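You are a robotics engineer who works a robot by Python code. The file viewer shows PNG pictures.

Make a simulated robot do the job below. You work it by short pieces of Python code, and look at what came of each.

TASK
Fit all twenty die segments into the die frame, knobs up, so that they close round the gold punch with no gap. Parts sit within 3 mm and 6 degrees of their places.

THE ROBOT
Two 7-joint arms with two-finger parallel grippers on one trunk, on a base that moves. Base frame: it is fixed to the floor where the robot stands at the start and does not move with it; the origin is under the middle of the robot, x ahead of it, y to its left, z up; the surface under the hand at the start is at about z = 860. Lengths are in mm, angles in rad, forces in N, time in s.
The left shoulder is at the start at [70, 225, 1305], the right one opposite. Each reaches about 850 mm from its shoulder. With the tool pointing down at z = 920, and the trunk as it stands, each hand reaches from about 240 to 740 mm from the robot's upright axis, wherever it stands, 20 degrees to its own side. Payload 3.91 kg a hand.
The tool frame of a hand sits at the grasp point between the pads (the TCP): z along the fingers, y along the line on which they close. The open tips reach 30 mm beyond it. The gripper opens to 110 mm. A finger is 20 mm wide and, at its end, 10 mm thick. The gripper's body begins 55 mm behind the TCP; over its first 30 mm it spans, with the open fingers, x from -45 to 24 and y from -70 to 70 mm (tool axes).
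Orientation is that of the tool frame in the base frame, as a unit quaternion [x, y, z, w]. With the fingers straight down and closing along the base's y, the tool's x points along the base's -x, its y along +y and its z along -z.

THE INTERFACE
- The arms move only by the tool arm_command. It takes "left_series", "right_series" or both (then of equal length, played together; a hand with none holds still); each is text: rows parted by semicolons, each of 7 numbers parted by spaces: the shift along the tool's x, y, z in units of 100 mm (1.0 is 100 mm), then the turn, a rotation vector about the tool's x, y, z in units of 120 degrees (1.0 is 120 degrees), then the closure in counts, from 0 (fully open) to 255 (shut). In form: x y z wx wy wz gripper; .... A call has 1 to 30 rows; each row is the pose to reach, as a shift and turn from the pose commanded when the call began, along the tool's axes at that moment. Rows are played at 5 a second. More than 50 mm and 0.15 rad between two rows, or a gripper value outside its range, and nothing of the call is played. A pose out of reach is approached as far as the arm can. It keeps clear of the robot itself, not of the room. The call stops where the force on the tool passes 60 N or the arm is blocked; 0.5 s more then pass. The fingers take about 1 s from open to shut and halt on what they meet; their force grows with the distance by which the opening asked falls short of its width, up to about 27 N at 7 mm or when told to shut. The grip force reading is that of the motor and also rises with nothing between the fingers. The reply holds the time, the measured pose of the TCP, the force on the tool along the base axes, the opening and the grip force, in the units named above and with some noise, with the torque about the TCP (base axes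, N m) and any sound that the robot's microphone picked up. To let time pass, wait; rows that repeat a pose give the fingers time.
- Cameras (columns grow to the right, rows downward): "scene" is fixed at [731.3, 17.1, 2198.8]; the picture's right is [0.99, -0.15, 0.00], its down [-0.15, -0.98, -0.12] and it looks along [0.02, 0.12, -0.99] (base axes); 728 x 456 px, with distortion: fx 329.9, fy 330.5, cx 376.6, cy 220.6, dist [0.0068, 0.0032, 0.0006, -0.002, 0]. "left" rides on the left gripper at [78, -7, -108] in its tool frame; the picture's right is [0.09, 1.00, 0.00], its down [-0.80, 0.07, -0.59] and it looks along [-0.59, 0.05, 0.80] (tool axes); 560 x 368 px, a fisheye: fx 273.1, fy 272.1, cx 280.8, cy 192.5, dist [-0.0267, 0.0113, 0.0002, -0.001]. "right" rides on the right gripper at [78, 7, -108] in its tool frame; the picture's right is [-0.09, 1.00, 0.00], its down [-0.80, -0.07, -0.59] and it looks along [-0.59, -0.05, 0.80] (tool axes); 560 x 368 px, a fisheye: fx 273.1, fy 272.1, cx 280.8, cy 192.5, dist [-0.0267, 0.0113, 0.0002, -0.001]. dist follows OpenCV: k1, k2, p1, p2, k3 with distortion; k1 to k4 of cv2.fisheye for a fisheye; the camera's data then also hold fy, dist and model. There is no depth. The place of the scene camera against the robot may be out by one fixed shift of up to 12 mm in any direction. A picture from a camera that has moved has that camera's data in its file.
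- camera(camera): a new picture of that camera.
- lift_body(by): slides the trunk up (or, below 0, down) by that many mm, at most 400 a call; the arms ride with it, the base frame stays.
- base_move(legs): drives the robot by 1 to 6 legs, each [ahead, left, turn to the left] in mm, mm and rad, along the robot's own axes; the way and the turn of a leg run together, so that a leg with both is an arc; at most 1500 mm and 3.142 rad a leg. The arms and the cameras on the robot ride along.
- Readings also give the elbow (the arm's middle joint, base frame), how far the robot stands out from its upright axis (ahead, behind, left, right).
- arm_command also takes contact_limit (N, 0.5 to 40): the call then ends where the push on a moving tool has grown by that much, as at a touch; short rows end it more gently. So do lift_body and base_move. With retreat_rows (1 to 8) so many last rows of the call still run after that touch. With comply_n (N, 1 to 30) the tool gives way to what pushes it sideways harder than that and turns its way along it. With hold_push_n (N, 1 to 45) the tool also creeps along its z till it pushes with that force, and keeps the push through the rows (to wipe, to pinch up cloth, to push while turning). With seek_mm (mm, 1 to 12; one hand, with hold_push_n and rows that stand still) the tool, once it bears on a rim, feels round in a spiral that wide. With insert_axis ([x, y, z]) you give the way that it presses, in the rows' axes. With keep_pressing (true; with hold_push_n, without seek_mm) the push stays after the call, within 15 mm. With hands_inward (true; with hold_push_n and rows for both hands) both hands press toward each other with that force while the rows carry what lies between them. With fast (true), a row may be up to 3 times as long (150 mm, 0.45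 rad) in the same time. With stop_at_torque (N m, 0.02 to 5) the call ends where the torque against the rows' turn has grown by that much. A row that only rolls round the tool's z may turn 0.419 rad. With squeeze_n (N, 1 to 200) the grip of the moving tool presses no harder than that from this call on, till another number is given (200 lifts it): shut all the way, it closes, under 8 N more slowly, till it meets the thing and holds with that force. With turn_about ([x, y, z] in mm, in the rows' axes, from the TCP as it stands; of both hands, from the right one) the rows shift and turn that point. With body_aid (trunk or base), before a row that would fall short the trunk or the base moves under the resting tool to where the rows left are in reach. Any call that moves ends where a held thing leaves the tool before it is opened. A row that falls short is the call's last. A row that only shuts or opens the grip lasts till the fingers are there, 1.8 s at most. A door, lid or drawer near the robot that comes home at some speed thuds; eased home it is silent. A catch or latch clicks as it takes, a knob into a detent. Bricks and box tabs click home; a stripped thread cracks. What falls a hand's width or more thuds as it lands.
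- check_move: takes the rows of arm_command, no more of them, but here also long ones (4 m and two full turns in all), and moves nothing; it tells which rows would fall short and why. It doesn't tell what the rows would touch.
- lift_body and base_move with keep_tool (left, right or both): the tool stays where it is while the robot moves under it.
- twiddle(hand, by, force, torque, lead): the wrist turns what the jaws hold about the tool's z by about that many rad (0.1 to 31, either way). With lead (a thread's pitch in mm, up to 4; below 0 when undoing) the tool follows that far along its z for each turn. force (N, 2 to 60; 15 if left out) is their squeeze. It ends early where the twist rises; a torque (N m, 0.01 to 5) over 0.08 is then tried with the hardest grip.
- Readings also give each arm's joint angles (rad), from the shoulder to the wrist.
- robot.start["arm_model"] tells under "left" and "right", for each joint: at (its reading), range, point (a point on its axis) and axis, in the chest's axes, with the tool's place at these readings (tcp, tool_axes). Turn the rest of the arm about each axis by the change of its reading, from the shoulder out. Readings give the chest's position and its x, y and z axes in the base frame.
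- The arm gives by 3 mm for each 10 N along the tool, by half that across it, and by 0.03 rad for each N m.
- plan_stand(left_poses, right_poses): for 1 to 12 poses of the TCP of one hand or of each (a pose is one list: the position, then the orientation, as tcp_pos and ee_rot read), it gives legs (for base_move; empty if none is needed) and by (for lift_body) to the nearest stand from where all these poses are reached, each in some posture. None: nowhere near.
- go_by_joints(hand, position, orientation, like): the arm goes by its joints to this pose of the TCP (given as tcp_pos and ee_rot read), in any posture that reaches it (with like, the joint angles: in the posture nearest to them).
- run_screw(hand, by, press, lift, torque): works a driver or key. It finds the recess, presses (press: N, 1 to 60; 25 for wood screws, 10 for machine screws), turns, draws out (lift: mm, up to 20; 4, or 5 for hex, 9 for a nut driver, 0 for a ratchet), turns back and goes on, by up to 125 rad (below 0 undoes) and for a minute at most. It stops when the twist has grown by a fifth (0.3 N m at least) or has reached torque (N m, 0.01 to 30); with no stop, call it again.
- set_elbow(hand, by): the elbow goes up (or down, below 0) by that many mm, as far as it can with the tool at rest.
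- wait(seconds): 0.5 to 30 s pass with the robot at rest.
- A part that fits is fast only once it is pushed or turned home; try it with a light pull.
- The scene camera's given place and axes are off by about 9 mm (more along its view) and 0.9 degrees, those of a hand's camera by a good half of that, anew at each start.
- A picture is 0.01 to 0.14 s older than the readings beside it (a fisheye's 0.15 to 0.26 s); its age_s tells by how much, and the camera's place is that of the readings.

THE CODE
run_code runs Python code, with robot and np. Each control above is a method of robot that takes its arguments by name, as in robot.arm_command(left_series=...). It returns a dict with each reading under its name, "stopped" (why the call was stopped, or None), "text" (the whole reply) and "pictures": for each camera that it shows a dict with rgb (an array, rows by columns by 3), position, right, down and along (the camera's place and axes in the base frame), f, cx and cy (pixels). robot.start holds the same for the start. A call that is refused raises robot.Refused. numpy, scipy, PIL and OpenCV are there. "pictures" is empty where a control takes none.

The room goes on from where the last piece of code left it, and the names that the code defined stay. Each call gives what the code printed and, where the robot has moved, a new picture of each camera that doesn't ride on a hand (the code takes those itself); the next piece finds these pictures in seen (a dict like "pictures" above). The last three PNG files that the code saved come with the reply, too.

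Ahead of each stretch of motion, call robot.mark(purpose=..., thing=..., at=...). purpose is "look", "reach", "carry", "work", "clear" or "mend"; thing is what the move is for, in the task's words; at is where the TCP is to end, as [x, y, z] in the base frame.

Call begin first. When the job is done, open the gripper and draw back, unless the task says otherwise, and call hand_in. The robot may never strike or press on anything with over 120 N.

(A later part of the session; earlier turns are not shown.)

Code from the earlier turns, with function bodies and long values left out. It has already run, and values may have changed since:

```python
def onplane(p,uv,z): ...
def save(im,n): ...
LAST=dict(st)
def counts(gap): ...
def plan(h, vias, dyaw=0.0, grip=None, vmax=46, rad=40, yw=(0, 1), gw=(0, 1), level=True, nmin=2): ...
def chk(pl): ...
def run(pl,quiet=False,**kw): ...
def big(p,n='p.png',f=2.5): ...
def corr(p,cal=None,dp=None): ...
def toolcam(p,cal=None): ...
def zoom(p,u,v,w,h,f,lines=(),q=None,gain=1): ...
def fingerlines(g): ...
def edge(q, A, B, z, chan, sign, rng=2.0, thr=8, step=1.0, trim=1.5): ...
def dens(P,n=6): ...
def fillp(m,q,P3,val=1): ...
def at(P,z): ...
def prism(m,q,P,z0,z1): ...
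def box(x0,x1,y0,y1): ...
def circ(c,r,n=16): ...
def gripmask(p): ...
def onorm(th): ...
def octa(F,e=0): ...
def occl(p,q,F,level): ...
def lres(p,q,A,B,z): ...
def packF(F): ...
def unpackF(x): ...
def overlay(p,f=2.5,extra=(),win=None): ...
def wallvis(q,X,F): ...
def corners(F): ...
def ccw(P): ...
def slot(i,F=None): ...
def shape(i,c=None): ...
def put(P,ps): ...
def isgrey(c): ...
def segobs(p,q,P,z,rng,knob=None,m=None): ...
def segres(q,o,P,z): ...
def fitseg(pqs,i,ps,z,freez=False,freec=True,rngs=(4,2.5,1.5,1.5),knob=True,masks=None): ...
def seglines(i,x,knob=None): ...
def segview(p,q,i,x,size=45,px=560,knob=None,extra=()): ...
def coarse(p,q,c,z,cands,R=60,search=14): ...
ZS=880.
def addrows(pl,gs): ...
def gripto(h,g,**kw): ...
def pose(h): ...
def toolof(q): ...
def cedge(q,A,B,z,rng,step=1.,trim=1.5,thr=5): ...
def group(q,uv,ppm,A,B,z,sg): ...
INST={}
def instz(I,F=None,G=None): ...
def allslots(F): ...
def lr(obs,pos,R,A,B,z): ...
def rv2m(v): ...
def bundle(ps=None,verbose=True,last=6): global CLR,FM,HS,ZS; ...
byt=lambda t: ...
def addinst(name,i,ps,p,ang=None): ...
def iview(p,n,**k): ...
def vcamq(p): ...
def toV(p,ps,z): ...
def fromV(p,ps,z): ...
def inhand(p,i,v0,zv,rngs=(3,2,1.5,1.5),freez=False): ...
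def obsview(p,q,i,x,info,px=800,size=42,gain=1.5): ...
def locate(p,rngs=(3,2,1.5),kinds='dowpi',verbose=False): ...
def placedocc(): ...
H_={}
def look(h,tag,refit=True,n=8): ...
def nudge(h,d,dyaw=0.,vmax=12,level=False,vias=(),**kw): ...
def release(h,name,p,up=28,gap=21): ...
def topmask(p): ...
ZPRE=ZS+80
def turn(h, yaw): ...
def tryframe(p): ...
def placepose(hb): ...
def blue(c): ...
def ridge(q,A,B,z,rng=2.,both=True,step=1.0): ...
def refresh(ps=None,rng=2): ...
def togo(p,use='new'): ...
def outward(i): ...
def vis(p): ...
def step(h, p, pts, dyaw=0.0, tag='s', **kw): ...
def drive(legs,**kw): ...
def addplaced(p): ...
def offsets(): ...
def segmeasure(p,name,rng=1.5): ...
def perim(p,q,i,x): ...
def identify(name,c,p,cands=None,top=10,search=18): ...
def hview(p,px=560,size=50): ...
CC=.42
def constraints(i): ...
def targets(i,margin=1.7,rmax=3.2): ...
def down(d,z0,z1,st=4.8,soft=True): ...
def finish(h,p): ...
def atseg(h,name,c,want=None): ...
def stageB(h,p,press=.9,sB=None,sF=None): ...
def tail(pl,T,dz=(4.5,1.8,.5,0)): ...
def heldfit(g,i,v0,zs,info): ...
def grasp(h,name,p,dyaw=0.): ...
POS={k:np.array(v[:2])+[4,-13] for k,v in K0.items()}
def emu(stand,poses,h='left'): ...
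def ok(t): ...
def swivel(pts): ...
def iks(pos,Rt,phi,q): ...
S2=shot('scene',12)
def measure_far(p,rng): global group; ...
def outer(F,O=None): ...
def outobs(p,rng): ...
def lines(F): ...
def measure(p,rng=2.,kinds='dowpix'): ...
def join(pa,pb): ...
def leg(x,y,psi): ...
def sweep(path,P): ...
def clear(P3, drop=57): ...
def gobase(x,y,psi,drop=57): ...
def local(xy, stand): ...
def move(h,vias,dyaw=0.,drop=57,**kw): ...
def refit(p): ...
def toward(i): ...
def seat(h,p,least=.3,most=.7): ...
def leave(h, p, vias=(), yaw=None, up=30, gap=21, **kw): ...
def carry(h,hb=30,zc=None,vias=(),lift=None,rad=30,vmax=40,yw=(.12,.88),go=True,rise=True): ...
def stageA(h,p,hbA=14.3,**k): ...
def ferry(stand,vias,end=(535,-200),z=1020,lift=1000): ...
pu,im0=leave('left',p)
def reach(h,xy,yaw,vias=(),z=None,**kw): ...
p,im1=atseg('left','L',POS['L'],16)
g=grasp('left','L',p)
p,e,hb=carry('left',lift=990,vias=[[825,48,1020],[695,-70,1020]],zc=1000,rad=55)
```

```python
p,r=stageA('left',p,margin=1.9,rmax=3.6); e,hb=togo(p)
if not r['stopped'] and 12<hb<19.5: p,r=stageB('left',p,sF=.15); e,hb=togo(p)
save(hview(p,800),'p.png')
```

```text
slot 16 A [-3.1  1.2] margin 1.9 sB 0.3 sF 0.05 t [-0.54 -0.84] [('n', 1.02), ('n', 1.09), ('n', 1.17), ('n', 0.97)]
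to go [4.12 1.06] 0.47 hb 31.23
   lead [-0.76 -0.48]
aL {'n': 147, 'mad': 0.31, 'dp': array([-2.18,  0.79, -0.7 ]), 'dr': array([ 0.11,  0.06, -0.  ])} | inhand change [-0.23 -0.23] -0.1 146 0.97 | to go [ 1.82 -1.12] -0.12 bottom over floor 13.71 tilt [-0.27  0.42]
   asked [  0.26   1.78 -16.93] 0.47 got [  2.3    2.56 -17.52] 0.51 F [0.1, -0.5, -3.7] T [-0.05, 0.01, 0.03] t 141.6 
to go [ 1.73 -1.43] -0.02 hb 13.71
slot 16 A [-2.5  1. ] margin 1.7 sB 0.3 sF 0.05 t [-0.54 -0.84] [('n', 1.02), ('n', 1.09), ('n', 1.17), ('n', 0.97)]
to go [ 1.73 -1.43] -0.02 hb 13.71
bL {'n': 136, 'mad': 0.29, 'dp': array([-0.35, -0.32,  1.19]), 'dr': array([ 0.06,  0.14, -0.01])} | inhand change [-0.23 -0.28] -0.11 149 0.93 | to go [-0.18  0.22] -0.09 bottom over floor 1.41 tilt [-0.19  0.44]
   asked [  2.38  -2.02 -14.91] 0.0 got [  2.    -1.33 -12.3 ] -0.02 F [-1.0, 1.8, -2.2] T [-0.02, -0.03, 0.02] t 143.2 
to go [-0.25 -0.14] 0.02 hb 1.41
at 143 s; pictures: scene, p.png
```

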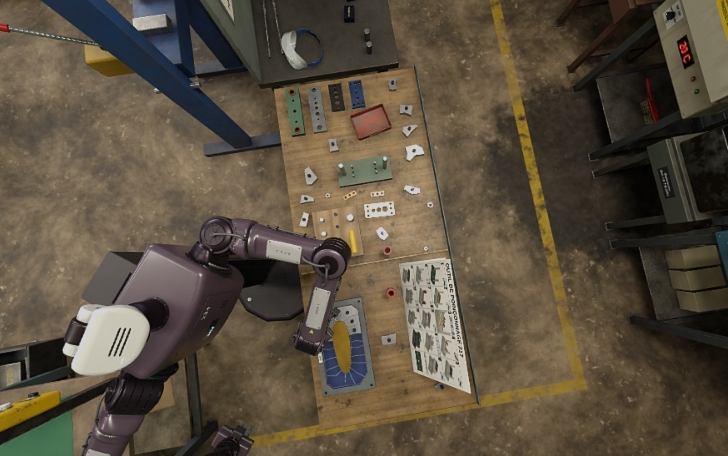

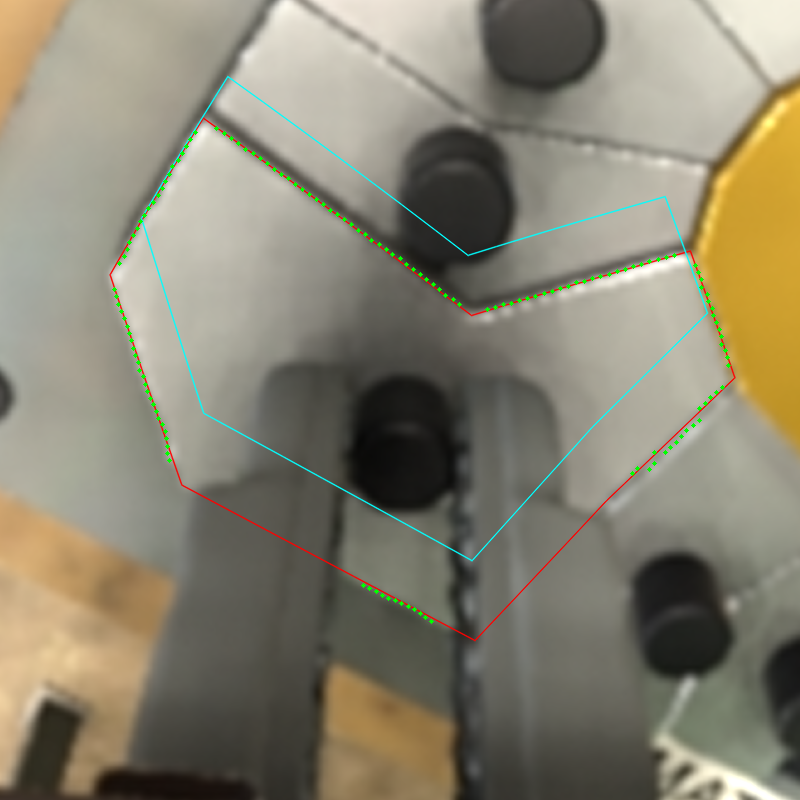

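```python
p,r=step('left',p,[[0,0,-1.6],[0,0,-2.2]],0,tag='c',contact_limit=7); e,hb=togo(p)
def stageB(h,p,press=.9,sB=None,sF=None):
    i=H_['slot']; dA,n,t,b,f=targets(i); sB=b if sB is None else sB; sF=f if sF is None else sF
    e,hb=togo(p,'new' if p['fi_']['inl']>.9 and p['fi_']['n']>60 else 'mid')
    dB=e[:2]-(CC+press)*n+sB*t; dF=e[:2]-(CC+press*.5)*n+sF*t; z=min(0,15-hb)
    rows=([[0,0,z]] if z<-1 else [])+[[*dB,z-.3],[*dB,z-1.5]]+down(dB,z-1.5,7.5-hb,4,False)+[[*dF,3.6-hb],[*dF,.3-hb],[*dF,-1.6-hb],[*dF,-2.2-hb]]
    return step(h,p,rows,e[2] if abs(e[2])>.003 else 0.,tag='b',contact_limit=7)
save(hview(p,800),'p.png')
```

```text
cL {'n': 131, 'mad': 0.34, 'dp': array([ 0.26,  0.36, -1.39]), 'dr': array([ 0.01, -0.01,  0.07])} | inhand change [-0.01 -0.19] -0.09 144 1.0 | to go [-0.36  0.13] -0.09 bottom over floor -0.27 tilt [-0.13  0.32]
   asked [ 0.   0.  -2.2] 0.0 got [ 0.18  0.09 -1.68] -0.0 F [-1.3, 1.7, 2.9] T [-0.06, 0.01, 0.01] t 143.8 
to go [-0.27 -0.04] -0.0 hb -0.27
at 144 s; pictures: scene, p.png
```

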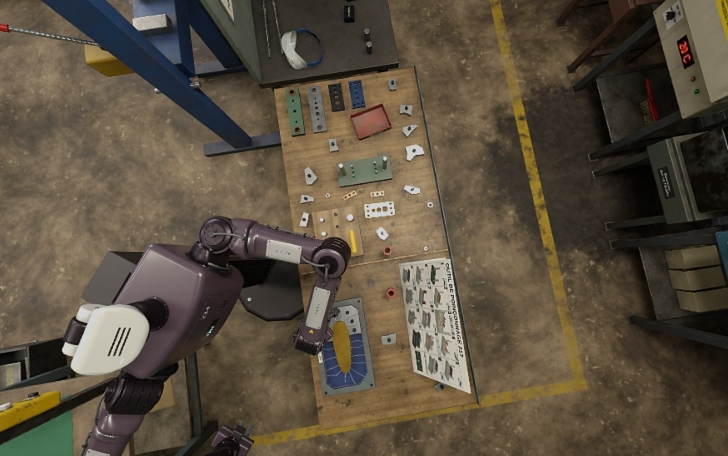

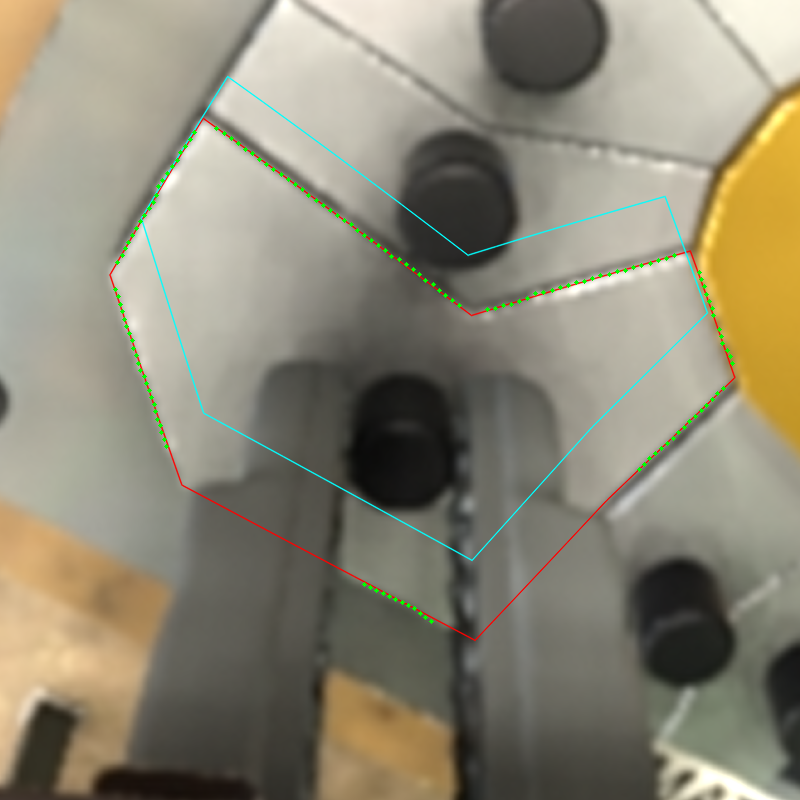

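```python
pu,im0=leave('left',p)
reach('left',INST['M']['pose'],-151,vias=[[700,-70,1005],[774,70,1000]],rad=70)
p,im1=atseg('left','M',INST['M']['pose'],13)
save(np.hstack([im0,im1]),'p.png'); big(p,'r.png',2.5)
```

```text
released L {'n': 160, 'mad': 0.27, 'dp': array([-0.6 ,  1.25, -1.53]), 'dr': array([-0.05,  0.06,  0.  ])} held at [ 0.32 -0.05] now [ 0.06 -0.1 ] 0.12 135 1.0 gap 21.7 None
rows 15 clear (61, (np.float64(757.0), np.float64(28.0))) every row is in reach
t=150.5 left pos=[771.89247697 108.28166177 956.73484481] yaw=-150.8 tilt=[ 0.18 -0.43] gap=33.5 gf=0.0 F=[0.4, 0.1, 0.3] q=[1.873, 1.269, -2.236, 1.597, -1.182, 0.079, -0.119] elbow=[582.7, 307.6, 1326.2] stopped=None
M [(1.01, 13, 299, 1140, 0.15), (0.79, 2, 301, 1078, 0.19), (0.64, 13, 118, 1085, 0.3), (0.59, 3, 308, 864, 0.33), (0.49, 8, 33, 887, 0.19)] [774.7 105.5]
at 151 s; pictures: scene, q.png, p.png, r.png
```

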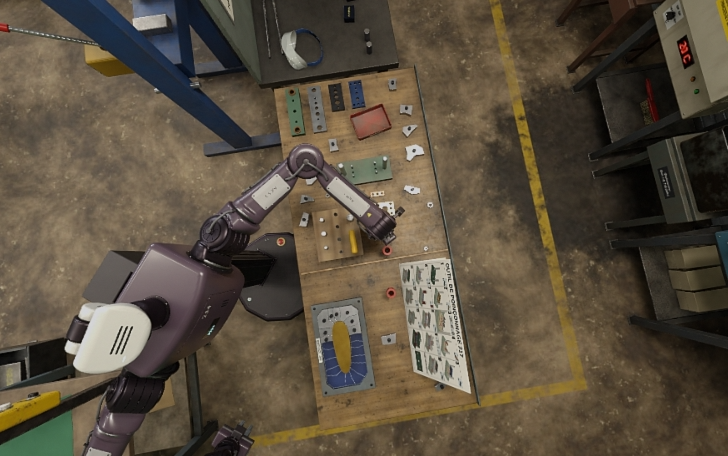

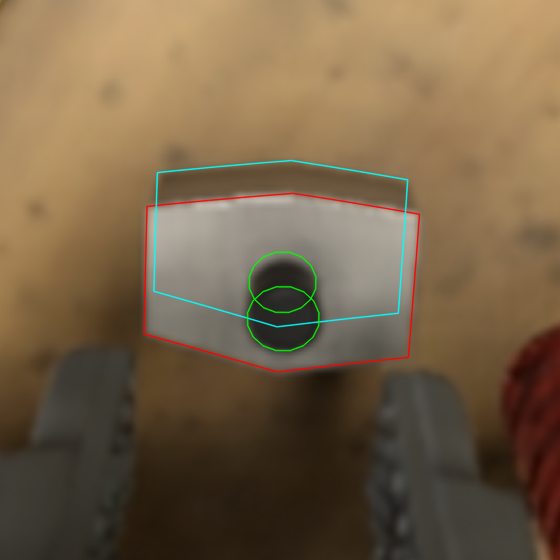

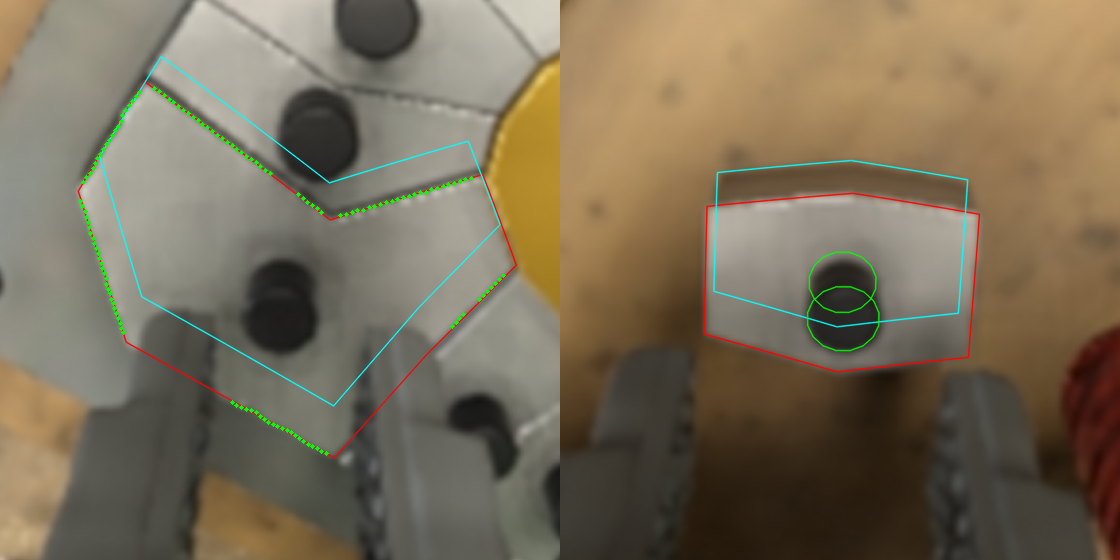

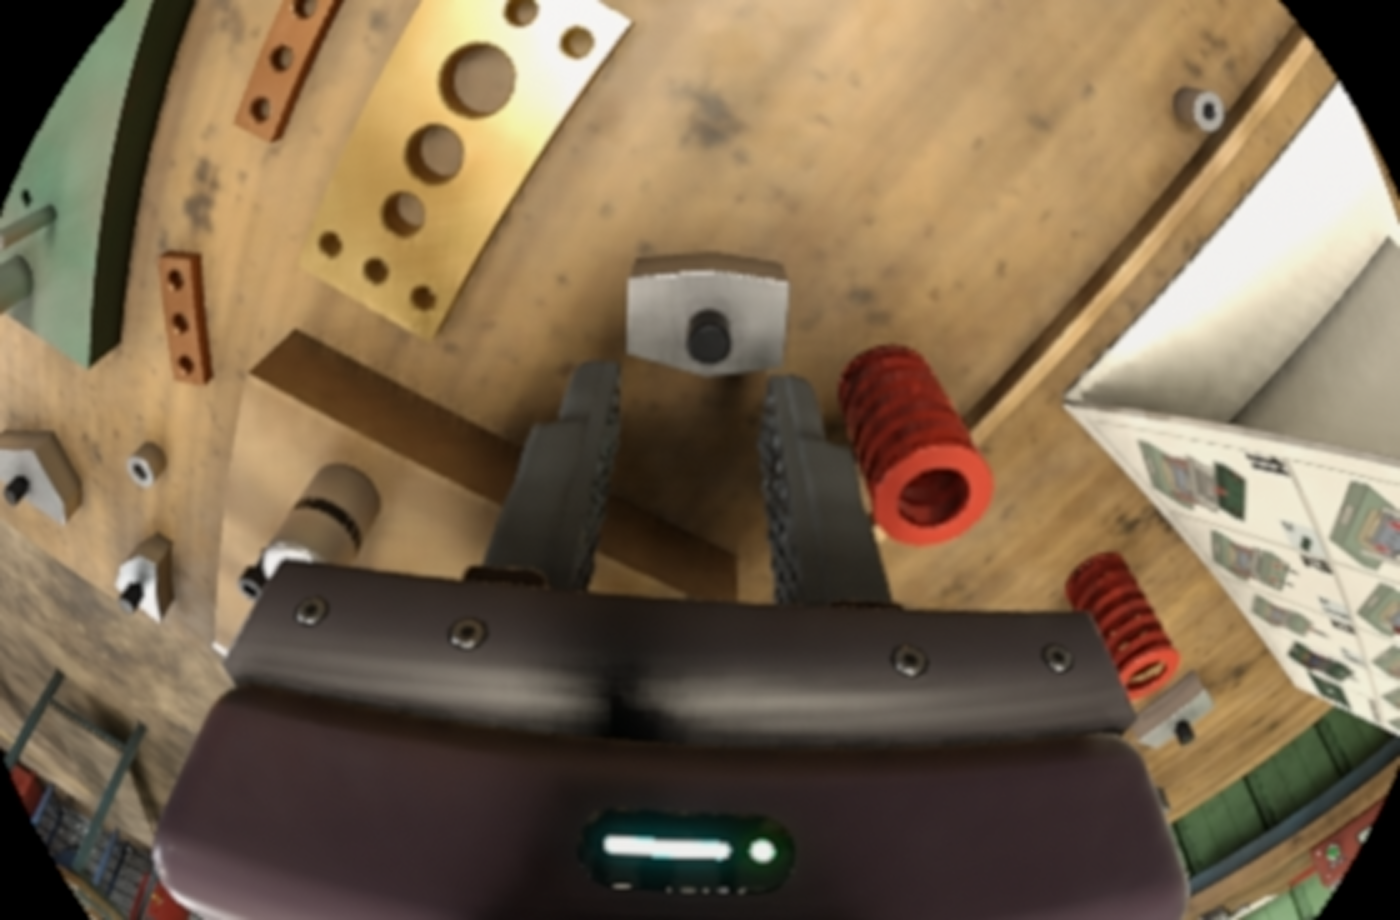

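```python
q=corr(p); bot=onplane(q,[888/2.5,386/2.5],860); zs=np.arange(880,980); d=[np.linalg.norm(onplane(q,[935/2.5,495/2.5],z)[:2]-bot[:2]) for z in zs]; print('spring',bot.round(),zs[np.argmin(d)],min(d))
assert zs[np.argmin(d)]<945
addplaced(pu); bundle(verbose=False); offsets()
g=grasp('left','M',p)
p,e,hb=carry('left',lift=1022,vias=[[715,-60,1022]],zc=1000,rad=45)
ims=[hview(g),hview(p)]; save(overlay(p,3),'r.png')
assert p['fi_']['inl']>.8 and np.abs(p['x_'][:2]-H_['v'][:2]).max()<.9
p,e,hb=seat('left',p)
save(np.hstack(ims+[hview(p)]),'p.png')
```

```text
spring [785.  35. 860.] 923 0.7195728440010678
{0: (-0.0, -0.7, 0.2), 19: (-0.2, -0.2, 0.5), 18: (0.8, -0.4, 0.4), 15: (0.0, -0.4, 0.3), 14: (0.6, -0.3, -0.2), 1: (-0.5, -0.3, 0.4), 17: (0.4, -0.0, -0.4), 16: (0.1, -0.0, 0.1)}
t=152.6 left pos=[776.52437265 105.21805516 916.30681553] yaw=-150.8 tilt=[-0.12  0.16] gap=12.2 gf=26.4 F=[0.1, 1.1, 0.5] q=[1.714, 1.206, -2.192, 1.518, -1.087, 0.073, -0.12] elbow=[597.1, 290.4, 1311.5] stopped=None
held slot 13 None z: [-38.1  -36.2  -36.99 -38.21] -> -37.49 v [-0.39 -0.78] 90.3 before [ 1.57 -1.13] 90.19 78 1.0
rows 22 clear (68, (np.float64(757.0), np.float64(28.0))) every row is in reach
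t=158.0 left pos=[ 501.22356039 -289.70295706  957.70017372] yaw=-90.5 tilt=[0.09 0.08] gap=12.2 gf=27.6 F=[0.1, -0.4, -2.5] q=[1.669, 0.075, -1.988, 1.494, -1.169, 0.124, 2.042] elbow=[583.2, -33.4, 1332.0] stopped=None
hovM {'n': 66, 'mad': 0.31, 'dp': array([-0.27, -0.53, -0.64]), 'dr': array([-0.03, -0.08,  0.04])} | inhand change [-0.27  0.1 ] -0.62 71 0.93 | to go [0.26 0.45] 0.13 bottom over floor 29.12 tilt [0.17 0.05]
slot 13 A [-1.2 -1.5] margin 1.71 sB 0.05 sF -0.35 t [ 0.06 -1.  ] [('n', 0.53), ('n', 0.48)]
to go [0.15 0.18] 0.75 hb 29.12
   lead [-0.61 -0.66]
aM {'n': 65, 'mad': 0.32, 'dp': array([0.78, 0.58, 0.51]), 'dr': array([-0.05, -0.05,  0.11])} | inhand change [-0.23  0.12] -0.75 79 1.0 | to go [1.32 1.57] -0.85 bottom over floor 15.59 tilt [0.11 0.04]
   asked [ -1.66  -1.98 -14.82] 0.75 got [ -1.06  -1.12 -13.53] 0.98 F [-0.6, 1.0, -2.9] T [0.01, 0.0, -0.02] t 159.3 
to go [1.2  1.34] -0.1 hb 15.59
slot 13 A [-1.2 -1.5] margin 1.71 sB 0.05 sF -0.35 t [ 0.06 -1.  ] [('n', 0.53), ('n', 0.48)]
slot 13 A [-1.2 -1.5] margin 1.71 sB 0.05 sF -0.35 t [ 0.06 -1.  ] [('n', 0.53), ('n', 0.48)]
to go [1.2  1.34] -0.1 hb 15.59
STOP stopped in row 8 (left hand): the force on the tool changed by as much as was asked; the commanded pose now lies on the row's line, as far along as the tool got
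bM {'n': 58, 'mad': 0.37, 'dp': array([-0.28,  2.  , -0.83]), 'dr': array([ 0.09, -0.11,  0.03])} | inhand change [-0.02  0.13] -1.12 59 0.97 | to go [-0.02 -0.13] -0.67 bottom over floor -0.52 tilt [-0.03 -0.01]
   asked [  2.05   1.74 -17.79] 0.0 got [  1.34   1.7  -16.12] -0.19 F [-0.7, -0.5, -0.9] T [-0.07, 0.13, -0.03] t 161.7 stop
to go [-0.14 -0.15] 0.46 hb -0.52
at 162 s; pictures: scene, r.png, p.png
```

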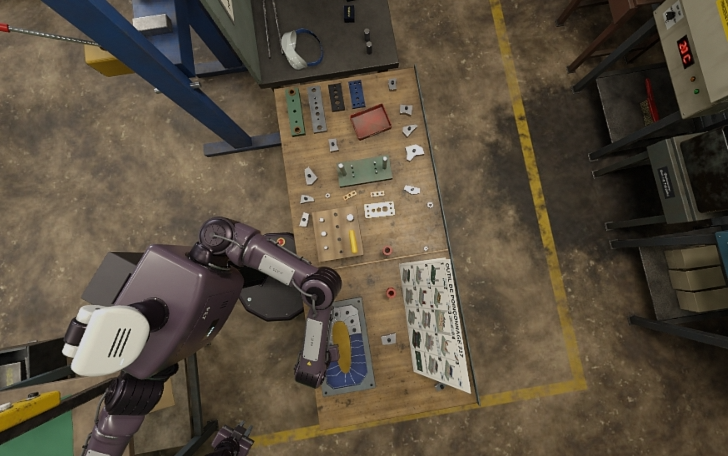

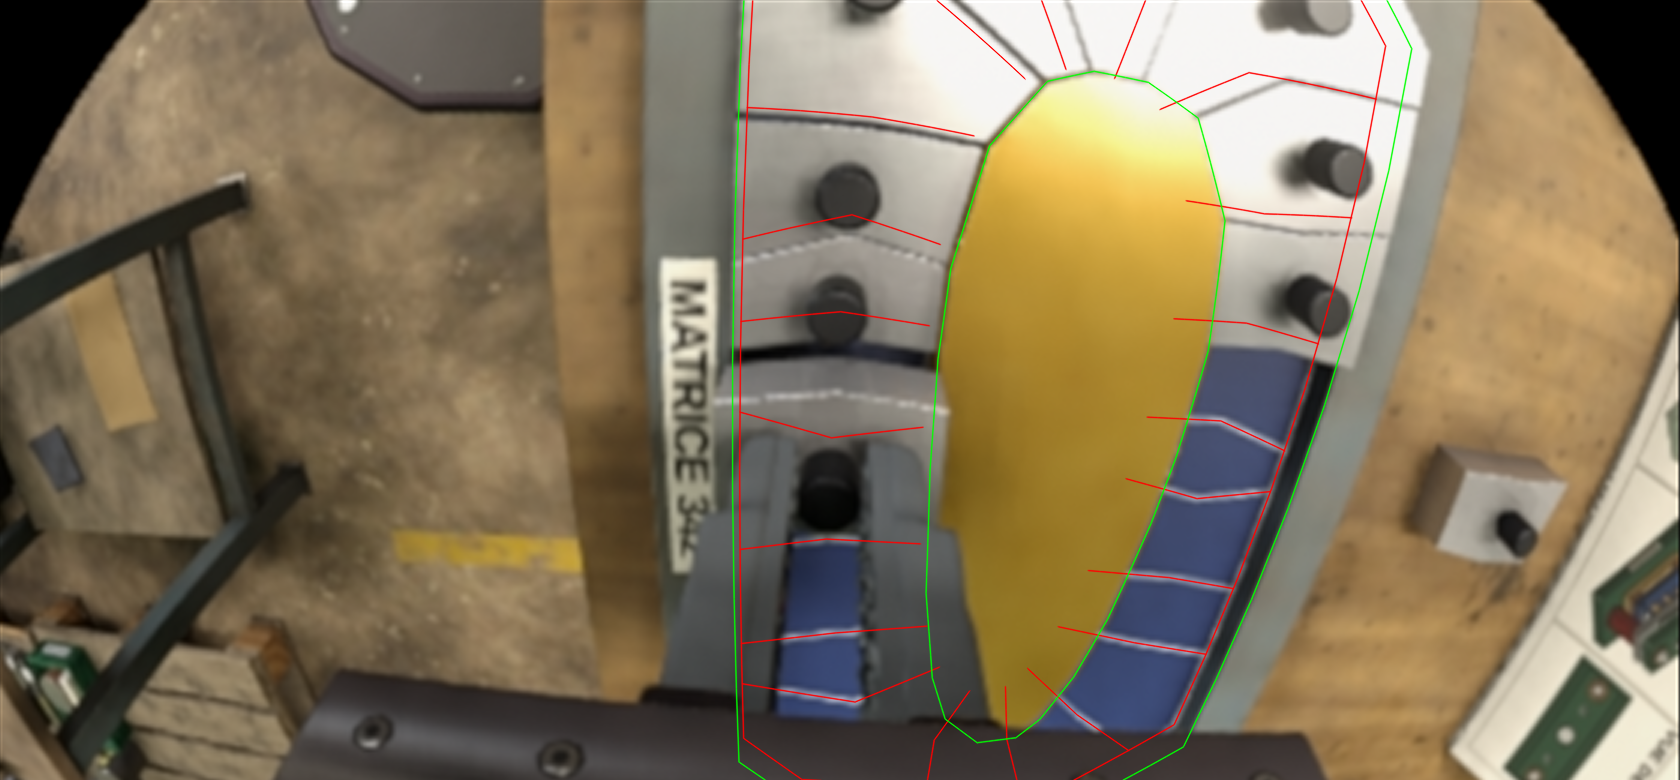

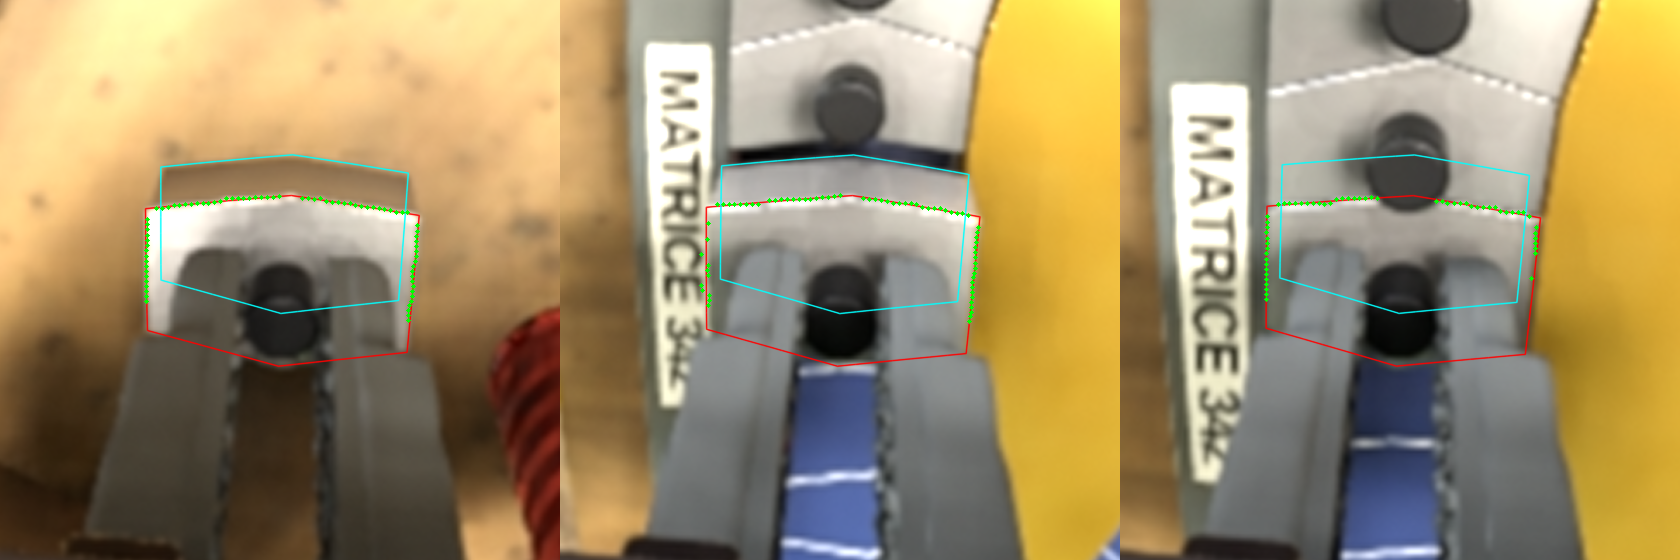

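```python
print('panel foot',[onplane(S2,[260,83.75],z).round() for z in(860,900)],'bench corner',onplane(S2,[398.5,63],880).round())
SA=(145,478,-35)
print(emu((*SA,0),[(560,430,1020,-120),(912,722,1000,-180),(912,722,914,-180),(912,722,1020,-180),(560,430,1020,-230)]))
for st_ in((145,-170,-50),(145,-120,-45)):
    print(st_,emu((*st_,0),[(560,-300,1020,-230),(609,-278,984,-270),(609,-278,925,-270)])[:120],'|',emu((*st_,0),[(560,-300,1020,-130),(609,-278,984,-90),(609,-278,925,-90)])[:120])
for st_ in((145,-350,-50),(145,-380,-45),(145,-330,-55)):
    print(st_,emu((*st_,0),[(650,-500,1000,-200),(908,-503,960,-270),(908,-503,914,-270)])[:150])
pu,im0=leave('left',p,[[560,-55,1020]],yaw=-120,up=40)
save(im0,'p.png')
```

```text
panel foot [array([352., 830., 860.]), array([363., 806., 900.])] bench corner [950. 823. 880.]
every row is in reach
(145, -170, -50) every row is in reach | every row is in reach
(145, -120, -45) every row is in reach | every row is in reach
(145, -350, -50) every row is in reach
(145, -380, -45) every row is in reach
(145, -330, -55) every row is in reach
released M {'n': 10, 'mad': 0.14, 'dp': array([ 0.93, -0.18,  0.91]), 'dr': array([-0.02, -0.03,  0.05])} held at [0.08 0.14] now [0.08 0.14] 0.1 0 nan gap 21.3 None
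at 165 s; pictures: scene, p.png
```

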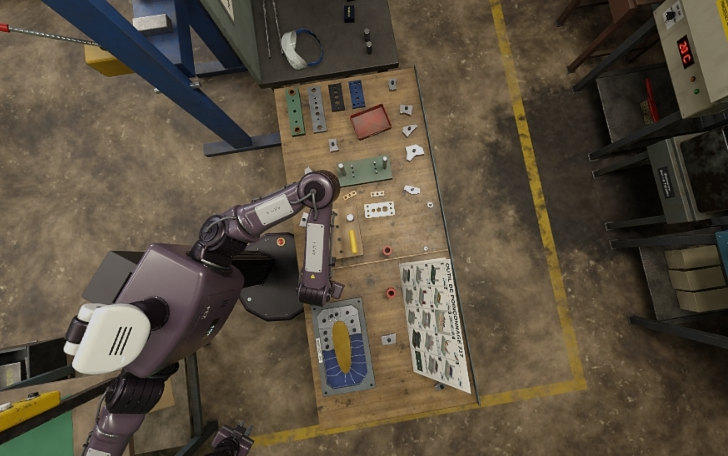

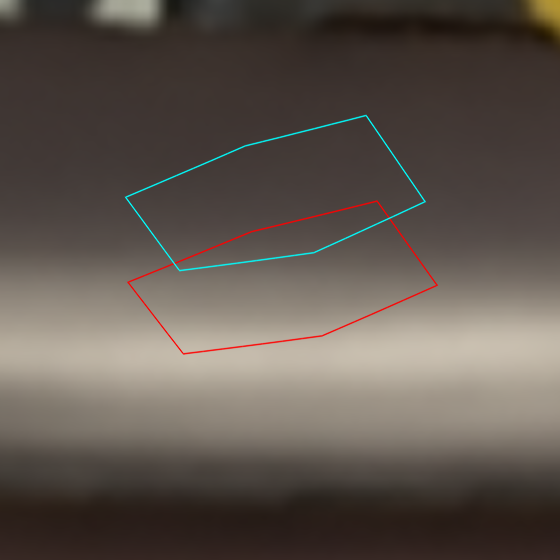

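```python
print(LAST['left_elbow'],LAST['stands out'])
el=np.array(LAST['left_elbow'][:2])+[0,485]; sh=np.array([332,622.]); u=(el-sh)/np.linalg.norm(el-sh); v=np.array([355,805])-sh; print('upper arm to panel',abs(u[0]*v[1]-u[1]*v[0]).round())
assert abs(u[0]*v[1]-u[1]*v[0])>115
POS['A']=np.array([913,726.])
robot.mark(purpose='reach',thing='die segment',at=[913,726,914])
gobase(*SA,drop=32)
reach('left',POS['A'],-180,vias=[[880,700,1010]],rad=60)
p,im1=atseg('left','A',POS['A'],2)
big(p,'r.png',2.5)
```

```text
[616.5, 210.6, 1379.6] [422.0, 265.0, 523.0, 594.0]
upper arm to panel 171.0
leg [-281.5   394.71    0.01] max base x 147 hand clear (94, (np.float64(652.0), np.float64(372.0))) hand ends [558. 436.]
base [153.4, 475.5, -0.615] t 168.4 None [423.0, 265.0, 524.0, 594.0] [565.1, 430.5, 1019.2] [214.5, -8.6, 1017.3]
rows 16 clear (101, (np.float64(652.0), np.float64(372.0))) every row is in reach
t=172.6 left pos=[913.22710591 726.16991387 957.94500576] yaw=179.9 tilt=[0.02 0.24] gap=33.8 gf=0.1 F=[0.3, 0.3, 0.0] q=[1.604, 0.976, -2.269, 0.613, -1.155, 0.541, -1.21] elbow=[625.1, 711.4, 1301.8] stopped=None
A [(1.01, 2, 85, 1109, 0.26), (0.5, 2, 266, 1052, 0.34), (0.39, 12, 258, 940, 0.21), (0.39, 4, 259, 1027, 0.32), (0.37, 8, 353, 910, 0.17)] [915.9 731.9]
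at 173 s; pictures: scene, q.png, r.png
```

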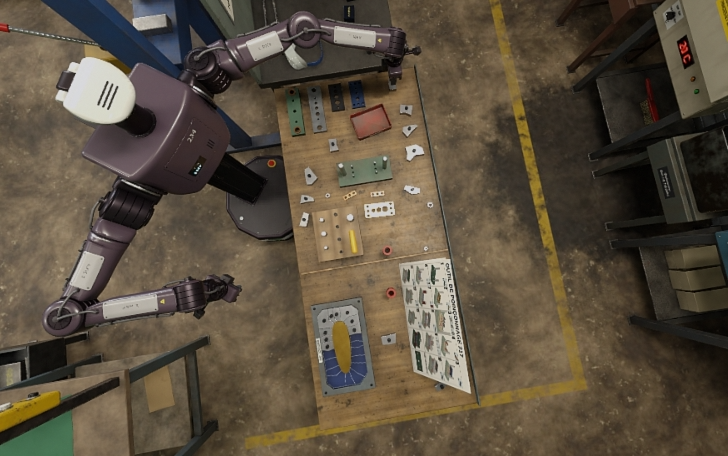

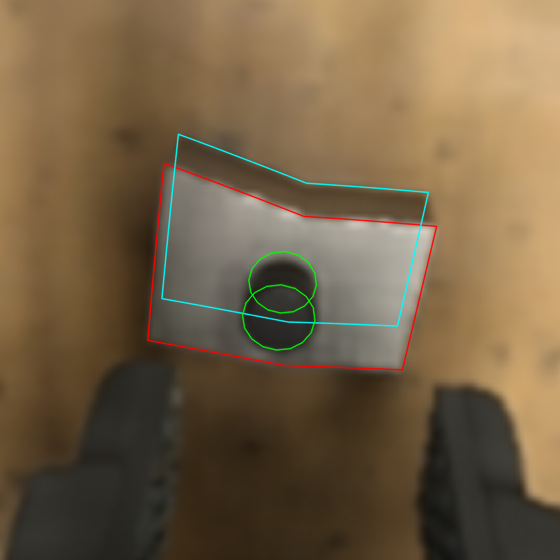

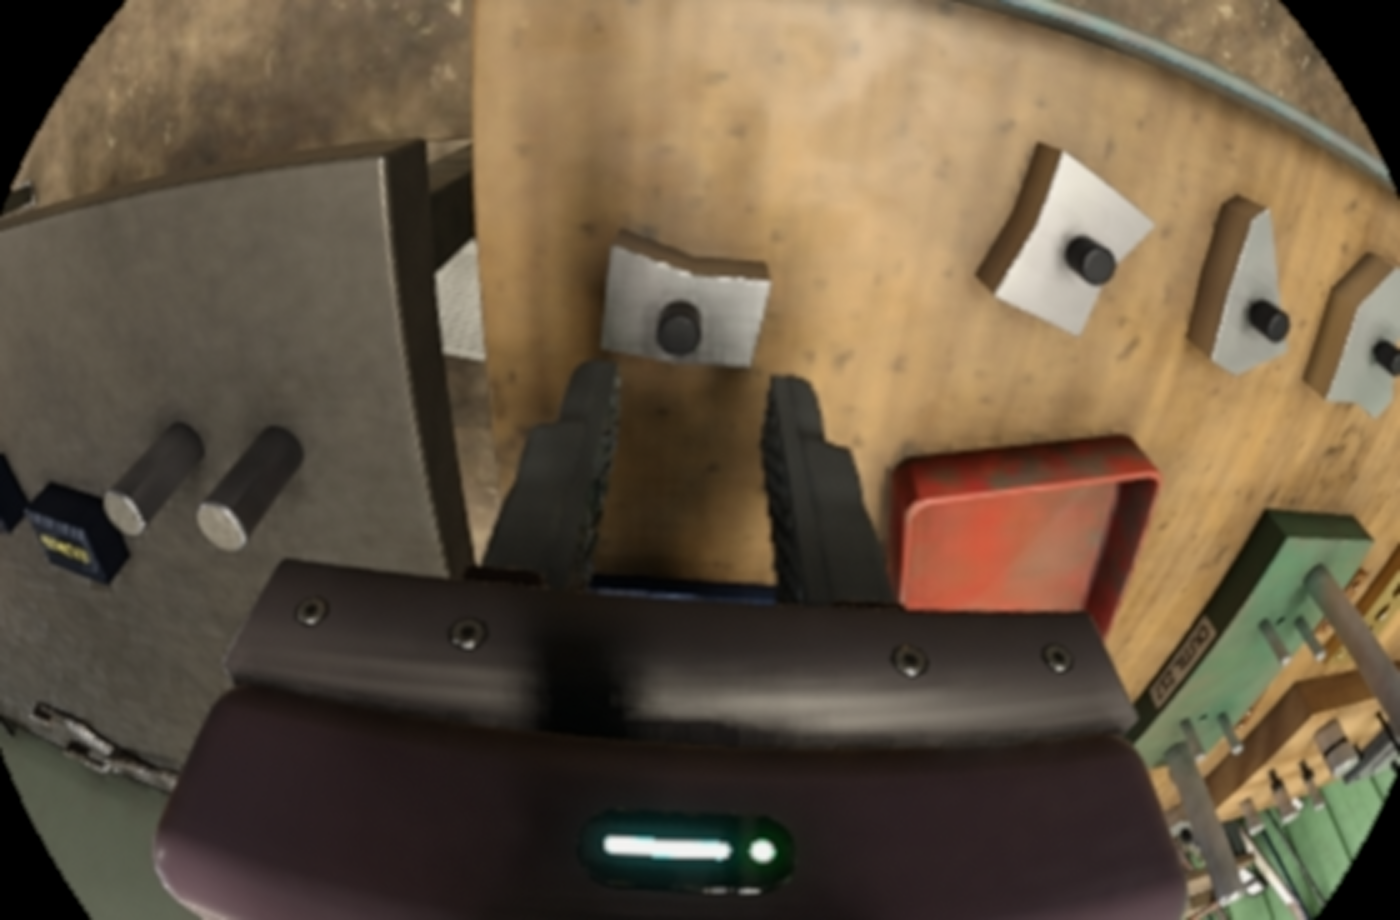

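```python
for k in 'BC': identify(k,POS[k]+[4,8],p); segmeasure(p,k)
bundle(verbose=False)
g=grasp('left','A',p)
FR2=(145,-120,-45); print(local((545,-250),FR2))
ferry(FR2,[],end=(545,-250))
p,e,hb=carry('left',rise=False,zc=998)
ims=[hview(g),hview(p)]; save(overlay(p,3),'r.png')
save(np.hstack(ims),'p.png')
assert p['fi_']['inl']>.8 and np.abs(p['x_'][:2]-H_['v'][:2]).max()<.9 and len(p['obs'][0])>35
p,e,hb=seat('left',p)
save(np.hstack(ims+[hview(p)]),'p.png')
```

```text
B [(1.0, 12, 160, 1532, 0.23), (0.6, 4, 169, 1397, 0.38), (0.53, 7, 24, 1154, 0.23), (0.5, 4, 341, 1377, 0.17), (0.49, 11, 160, 1296, 0.1)] [954.9 611.7]
C [(1.01, 7, 255, 1285, 0.18), (0.53, 5, 194, 1048, 0.25), (0.48, 10, 186, 1025, 0.16), (0.45, 10, 1, 968, 0.23), (0.45, 5, 41, 964, 0.1)] [952.4 522.8]
t=174.6 left pos=[916.04970588 731.75926533 913.10224792] yaw=180.0 tilt=[-0.34 -0.25] gap=12.2 gf=26.8 F=[-0.9, 0.3, -0.2] q=[1.421, 0.881, -2.295, 0.433, -1.03, 0.693, -1.171] elbow=[625.3, 687.9, 1265.2] stopped=None
held slot 2 None z: [-34.81 -36.2  -36.11 -36.92] -> -35.99 v [-2.4  -0.75] -94.0 before [-0.03 -0.29] -94.27 87 1.0
[569.75164935 415.21265132]
rows 15 clear (87, (np.float64(652.0), np.float64(372.0)))
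t=178.7 left pos=[ 569.75022797  415.35147671 1020.4938201 ] yaw=103.8 tilt=[ 0.22 -0.16] gap=12.2 gf=27.0 F=[-0.2, 0.4, -1.6] q=[1.901, 0.883, -2.03, 2.199, -1.285, 0.044, -1.011] elbow=[624.8, 686.9, 1364.6] stopped=None
leg [ 377.68 -461.42   -0.17] max base x 162 hand clear (81, (np.float64(652.0), np.float64(372.0))) hand ends [ 545. -250.]
Traceback (most recent call last):
  File "code70", line 6, in <module>
    ferry(FR2,[],end=(545,-250))
    ~~~~~^^^^^^^^^^^^^^^^^^^^^^^
  File "code60", line 8, in ferry
    gobase(*stand)
    ~~~~~~^^^^^^^^
  File "code56", line 25, in gobase
    assert c[0]>70 and max(c_[0] for c_,a in path)<158
           ^^^^^^^^^^^^^^^^^^^^^^^^^^^^^^^^^^^^^^^^^^^
AssertionError
at 179 s; pictures: scene
```

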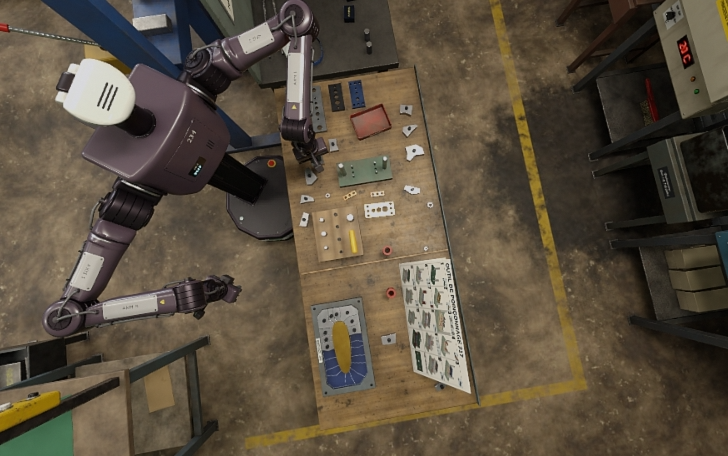

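```python
FR2=(120,-120,-45)
gobase(*FR2)
p,e,hb=carry('left',rise=False,zc=998)
ims=[hview(g),hview(p)]; save(overlay(p,3),'r.png')
save(np.hstack(ims),'p.png')
assert p['fi_']['inl']>.8 and np.abs(p['x_'][:2]-H_['v'][:2]).max()<.9 and len(p['obs'][0])>35
p,e,hb=seat('left',p)
save(np.hstack(ims+[hview(p)]),'p.png')
```

```text
leg [ 358.54 -477.55   -0.17] max base x 155 hand clear (83, (np.float64(652.0), np.float64(372.0))) hand ends [ 520. -250.]
base [125.0, -124.8, -0.799] t 182.7 None [466.0, 265.0, 518.0, 594.0] [524.3, -260.8, 1019.7] [99.6, -614.0, 1018.2]
rows 10 clear (205, (np.float64(752.0), np.float64(-125.0))) every row is in reach
t=185.0 left pos=[ 610.53728042 -274.61070553  955.94708142] yaw=93.9 tilt=[ 0.07 -0.03] gap=12.2 gf=27.0 F=[-0.2, 0.0, -1.9] q=[1.758, 0.874, -2.107, 1.859, -1.159, 0.002, -1.325] elbow=[636.6, -8.1, 1333.3] stopped=None
hovA {'n': 84, 'mad': 0.28, 'dp': array([-0.87, -0.25,  1.48]), 'dr': array([0.01, 0.02, 0.  ])} | inhand change [0.37 0.22] -0.22 75 0.89 | to go [1.67 0.16] 0.09 bottom over floor 30.85 tilt [ 0.04 -0.02]
slot 2 A [ 1.3 -1.3] margin 1.7 sB -0.2 sF 0.2 t [0.02 1.  ] [('n', 0.48), ('n', 0.38)]
to go [ 1.79 -0.02] 0.2 hb 30.85
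   lead [ 0.89 -0.14]
aA {'n': 82, 'mad': 0.42, 'dp': array([-1.55,  1.99,  1.04]), 'dr': array([ 0.05,  0.11, -0.47])} | inhand change [0.28 0.18] -0.25 77 0.92 | to go [-1.94  1.21] 0.03 bottom over floor 13.7 tilt [0.02 0.04]
   asked [  3.98  -1.46 -16.55] 0.2 got [  3.61  -1.06 -17.16] 0.06 F [-0.4, 0.0, -2.4] T [0.01, 0.0, 0.02] t 186.3 
to go [-1.74  0.94] 0.28 hb 13.7
slot 2 A [ 1.3 -1.3] margin 1.7 sB -0.2 sF 0.2 t [0.02 1.  ] [('n', 0.48), ('n', 0.38)]
slot 2 A [ 1.3 -1.3] margin 1.7 sB -0.2 sF 0.2 t [0.02 1.  ] [('n', 0.48), ('n', 0.38)]
to go [-1.74  0.94] 0.28 hb 13.7
bA {'n': 84, 'mad': 0.31, 'dp': array([-1.3 ,  0.76,  0.92]), 'dr': array([0.06, 0.06, 0.01])} | inhand change [0.31 0.5 ] -0.24 66 1.0 | to go [0.03 0.82] -0.46 bottom over floor 0.12 tilt [0.04 0.08]
   asked [ -2.61   1.26 -15.9 ] 0.28 got [ -1.97   0.4  -13.57] 0.49 F [0.8, 0.8, 0.9] T [0.03, 0.07, -0.02] t 188.1 
to go [0.55 0.55] -0.22 hb 0.12
at 188 s; pictures: scene, r.png, p.png
```

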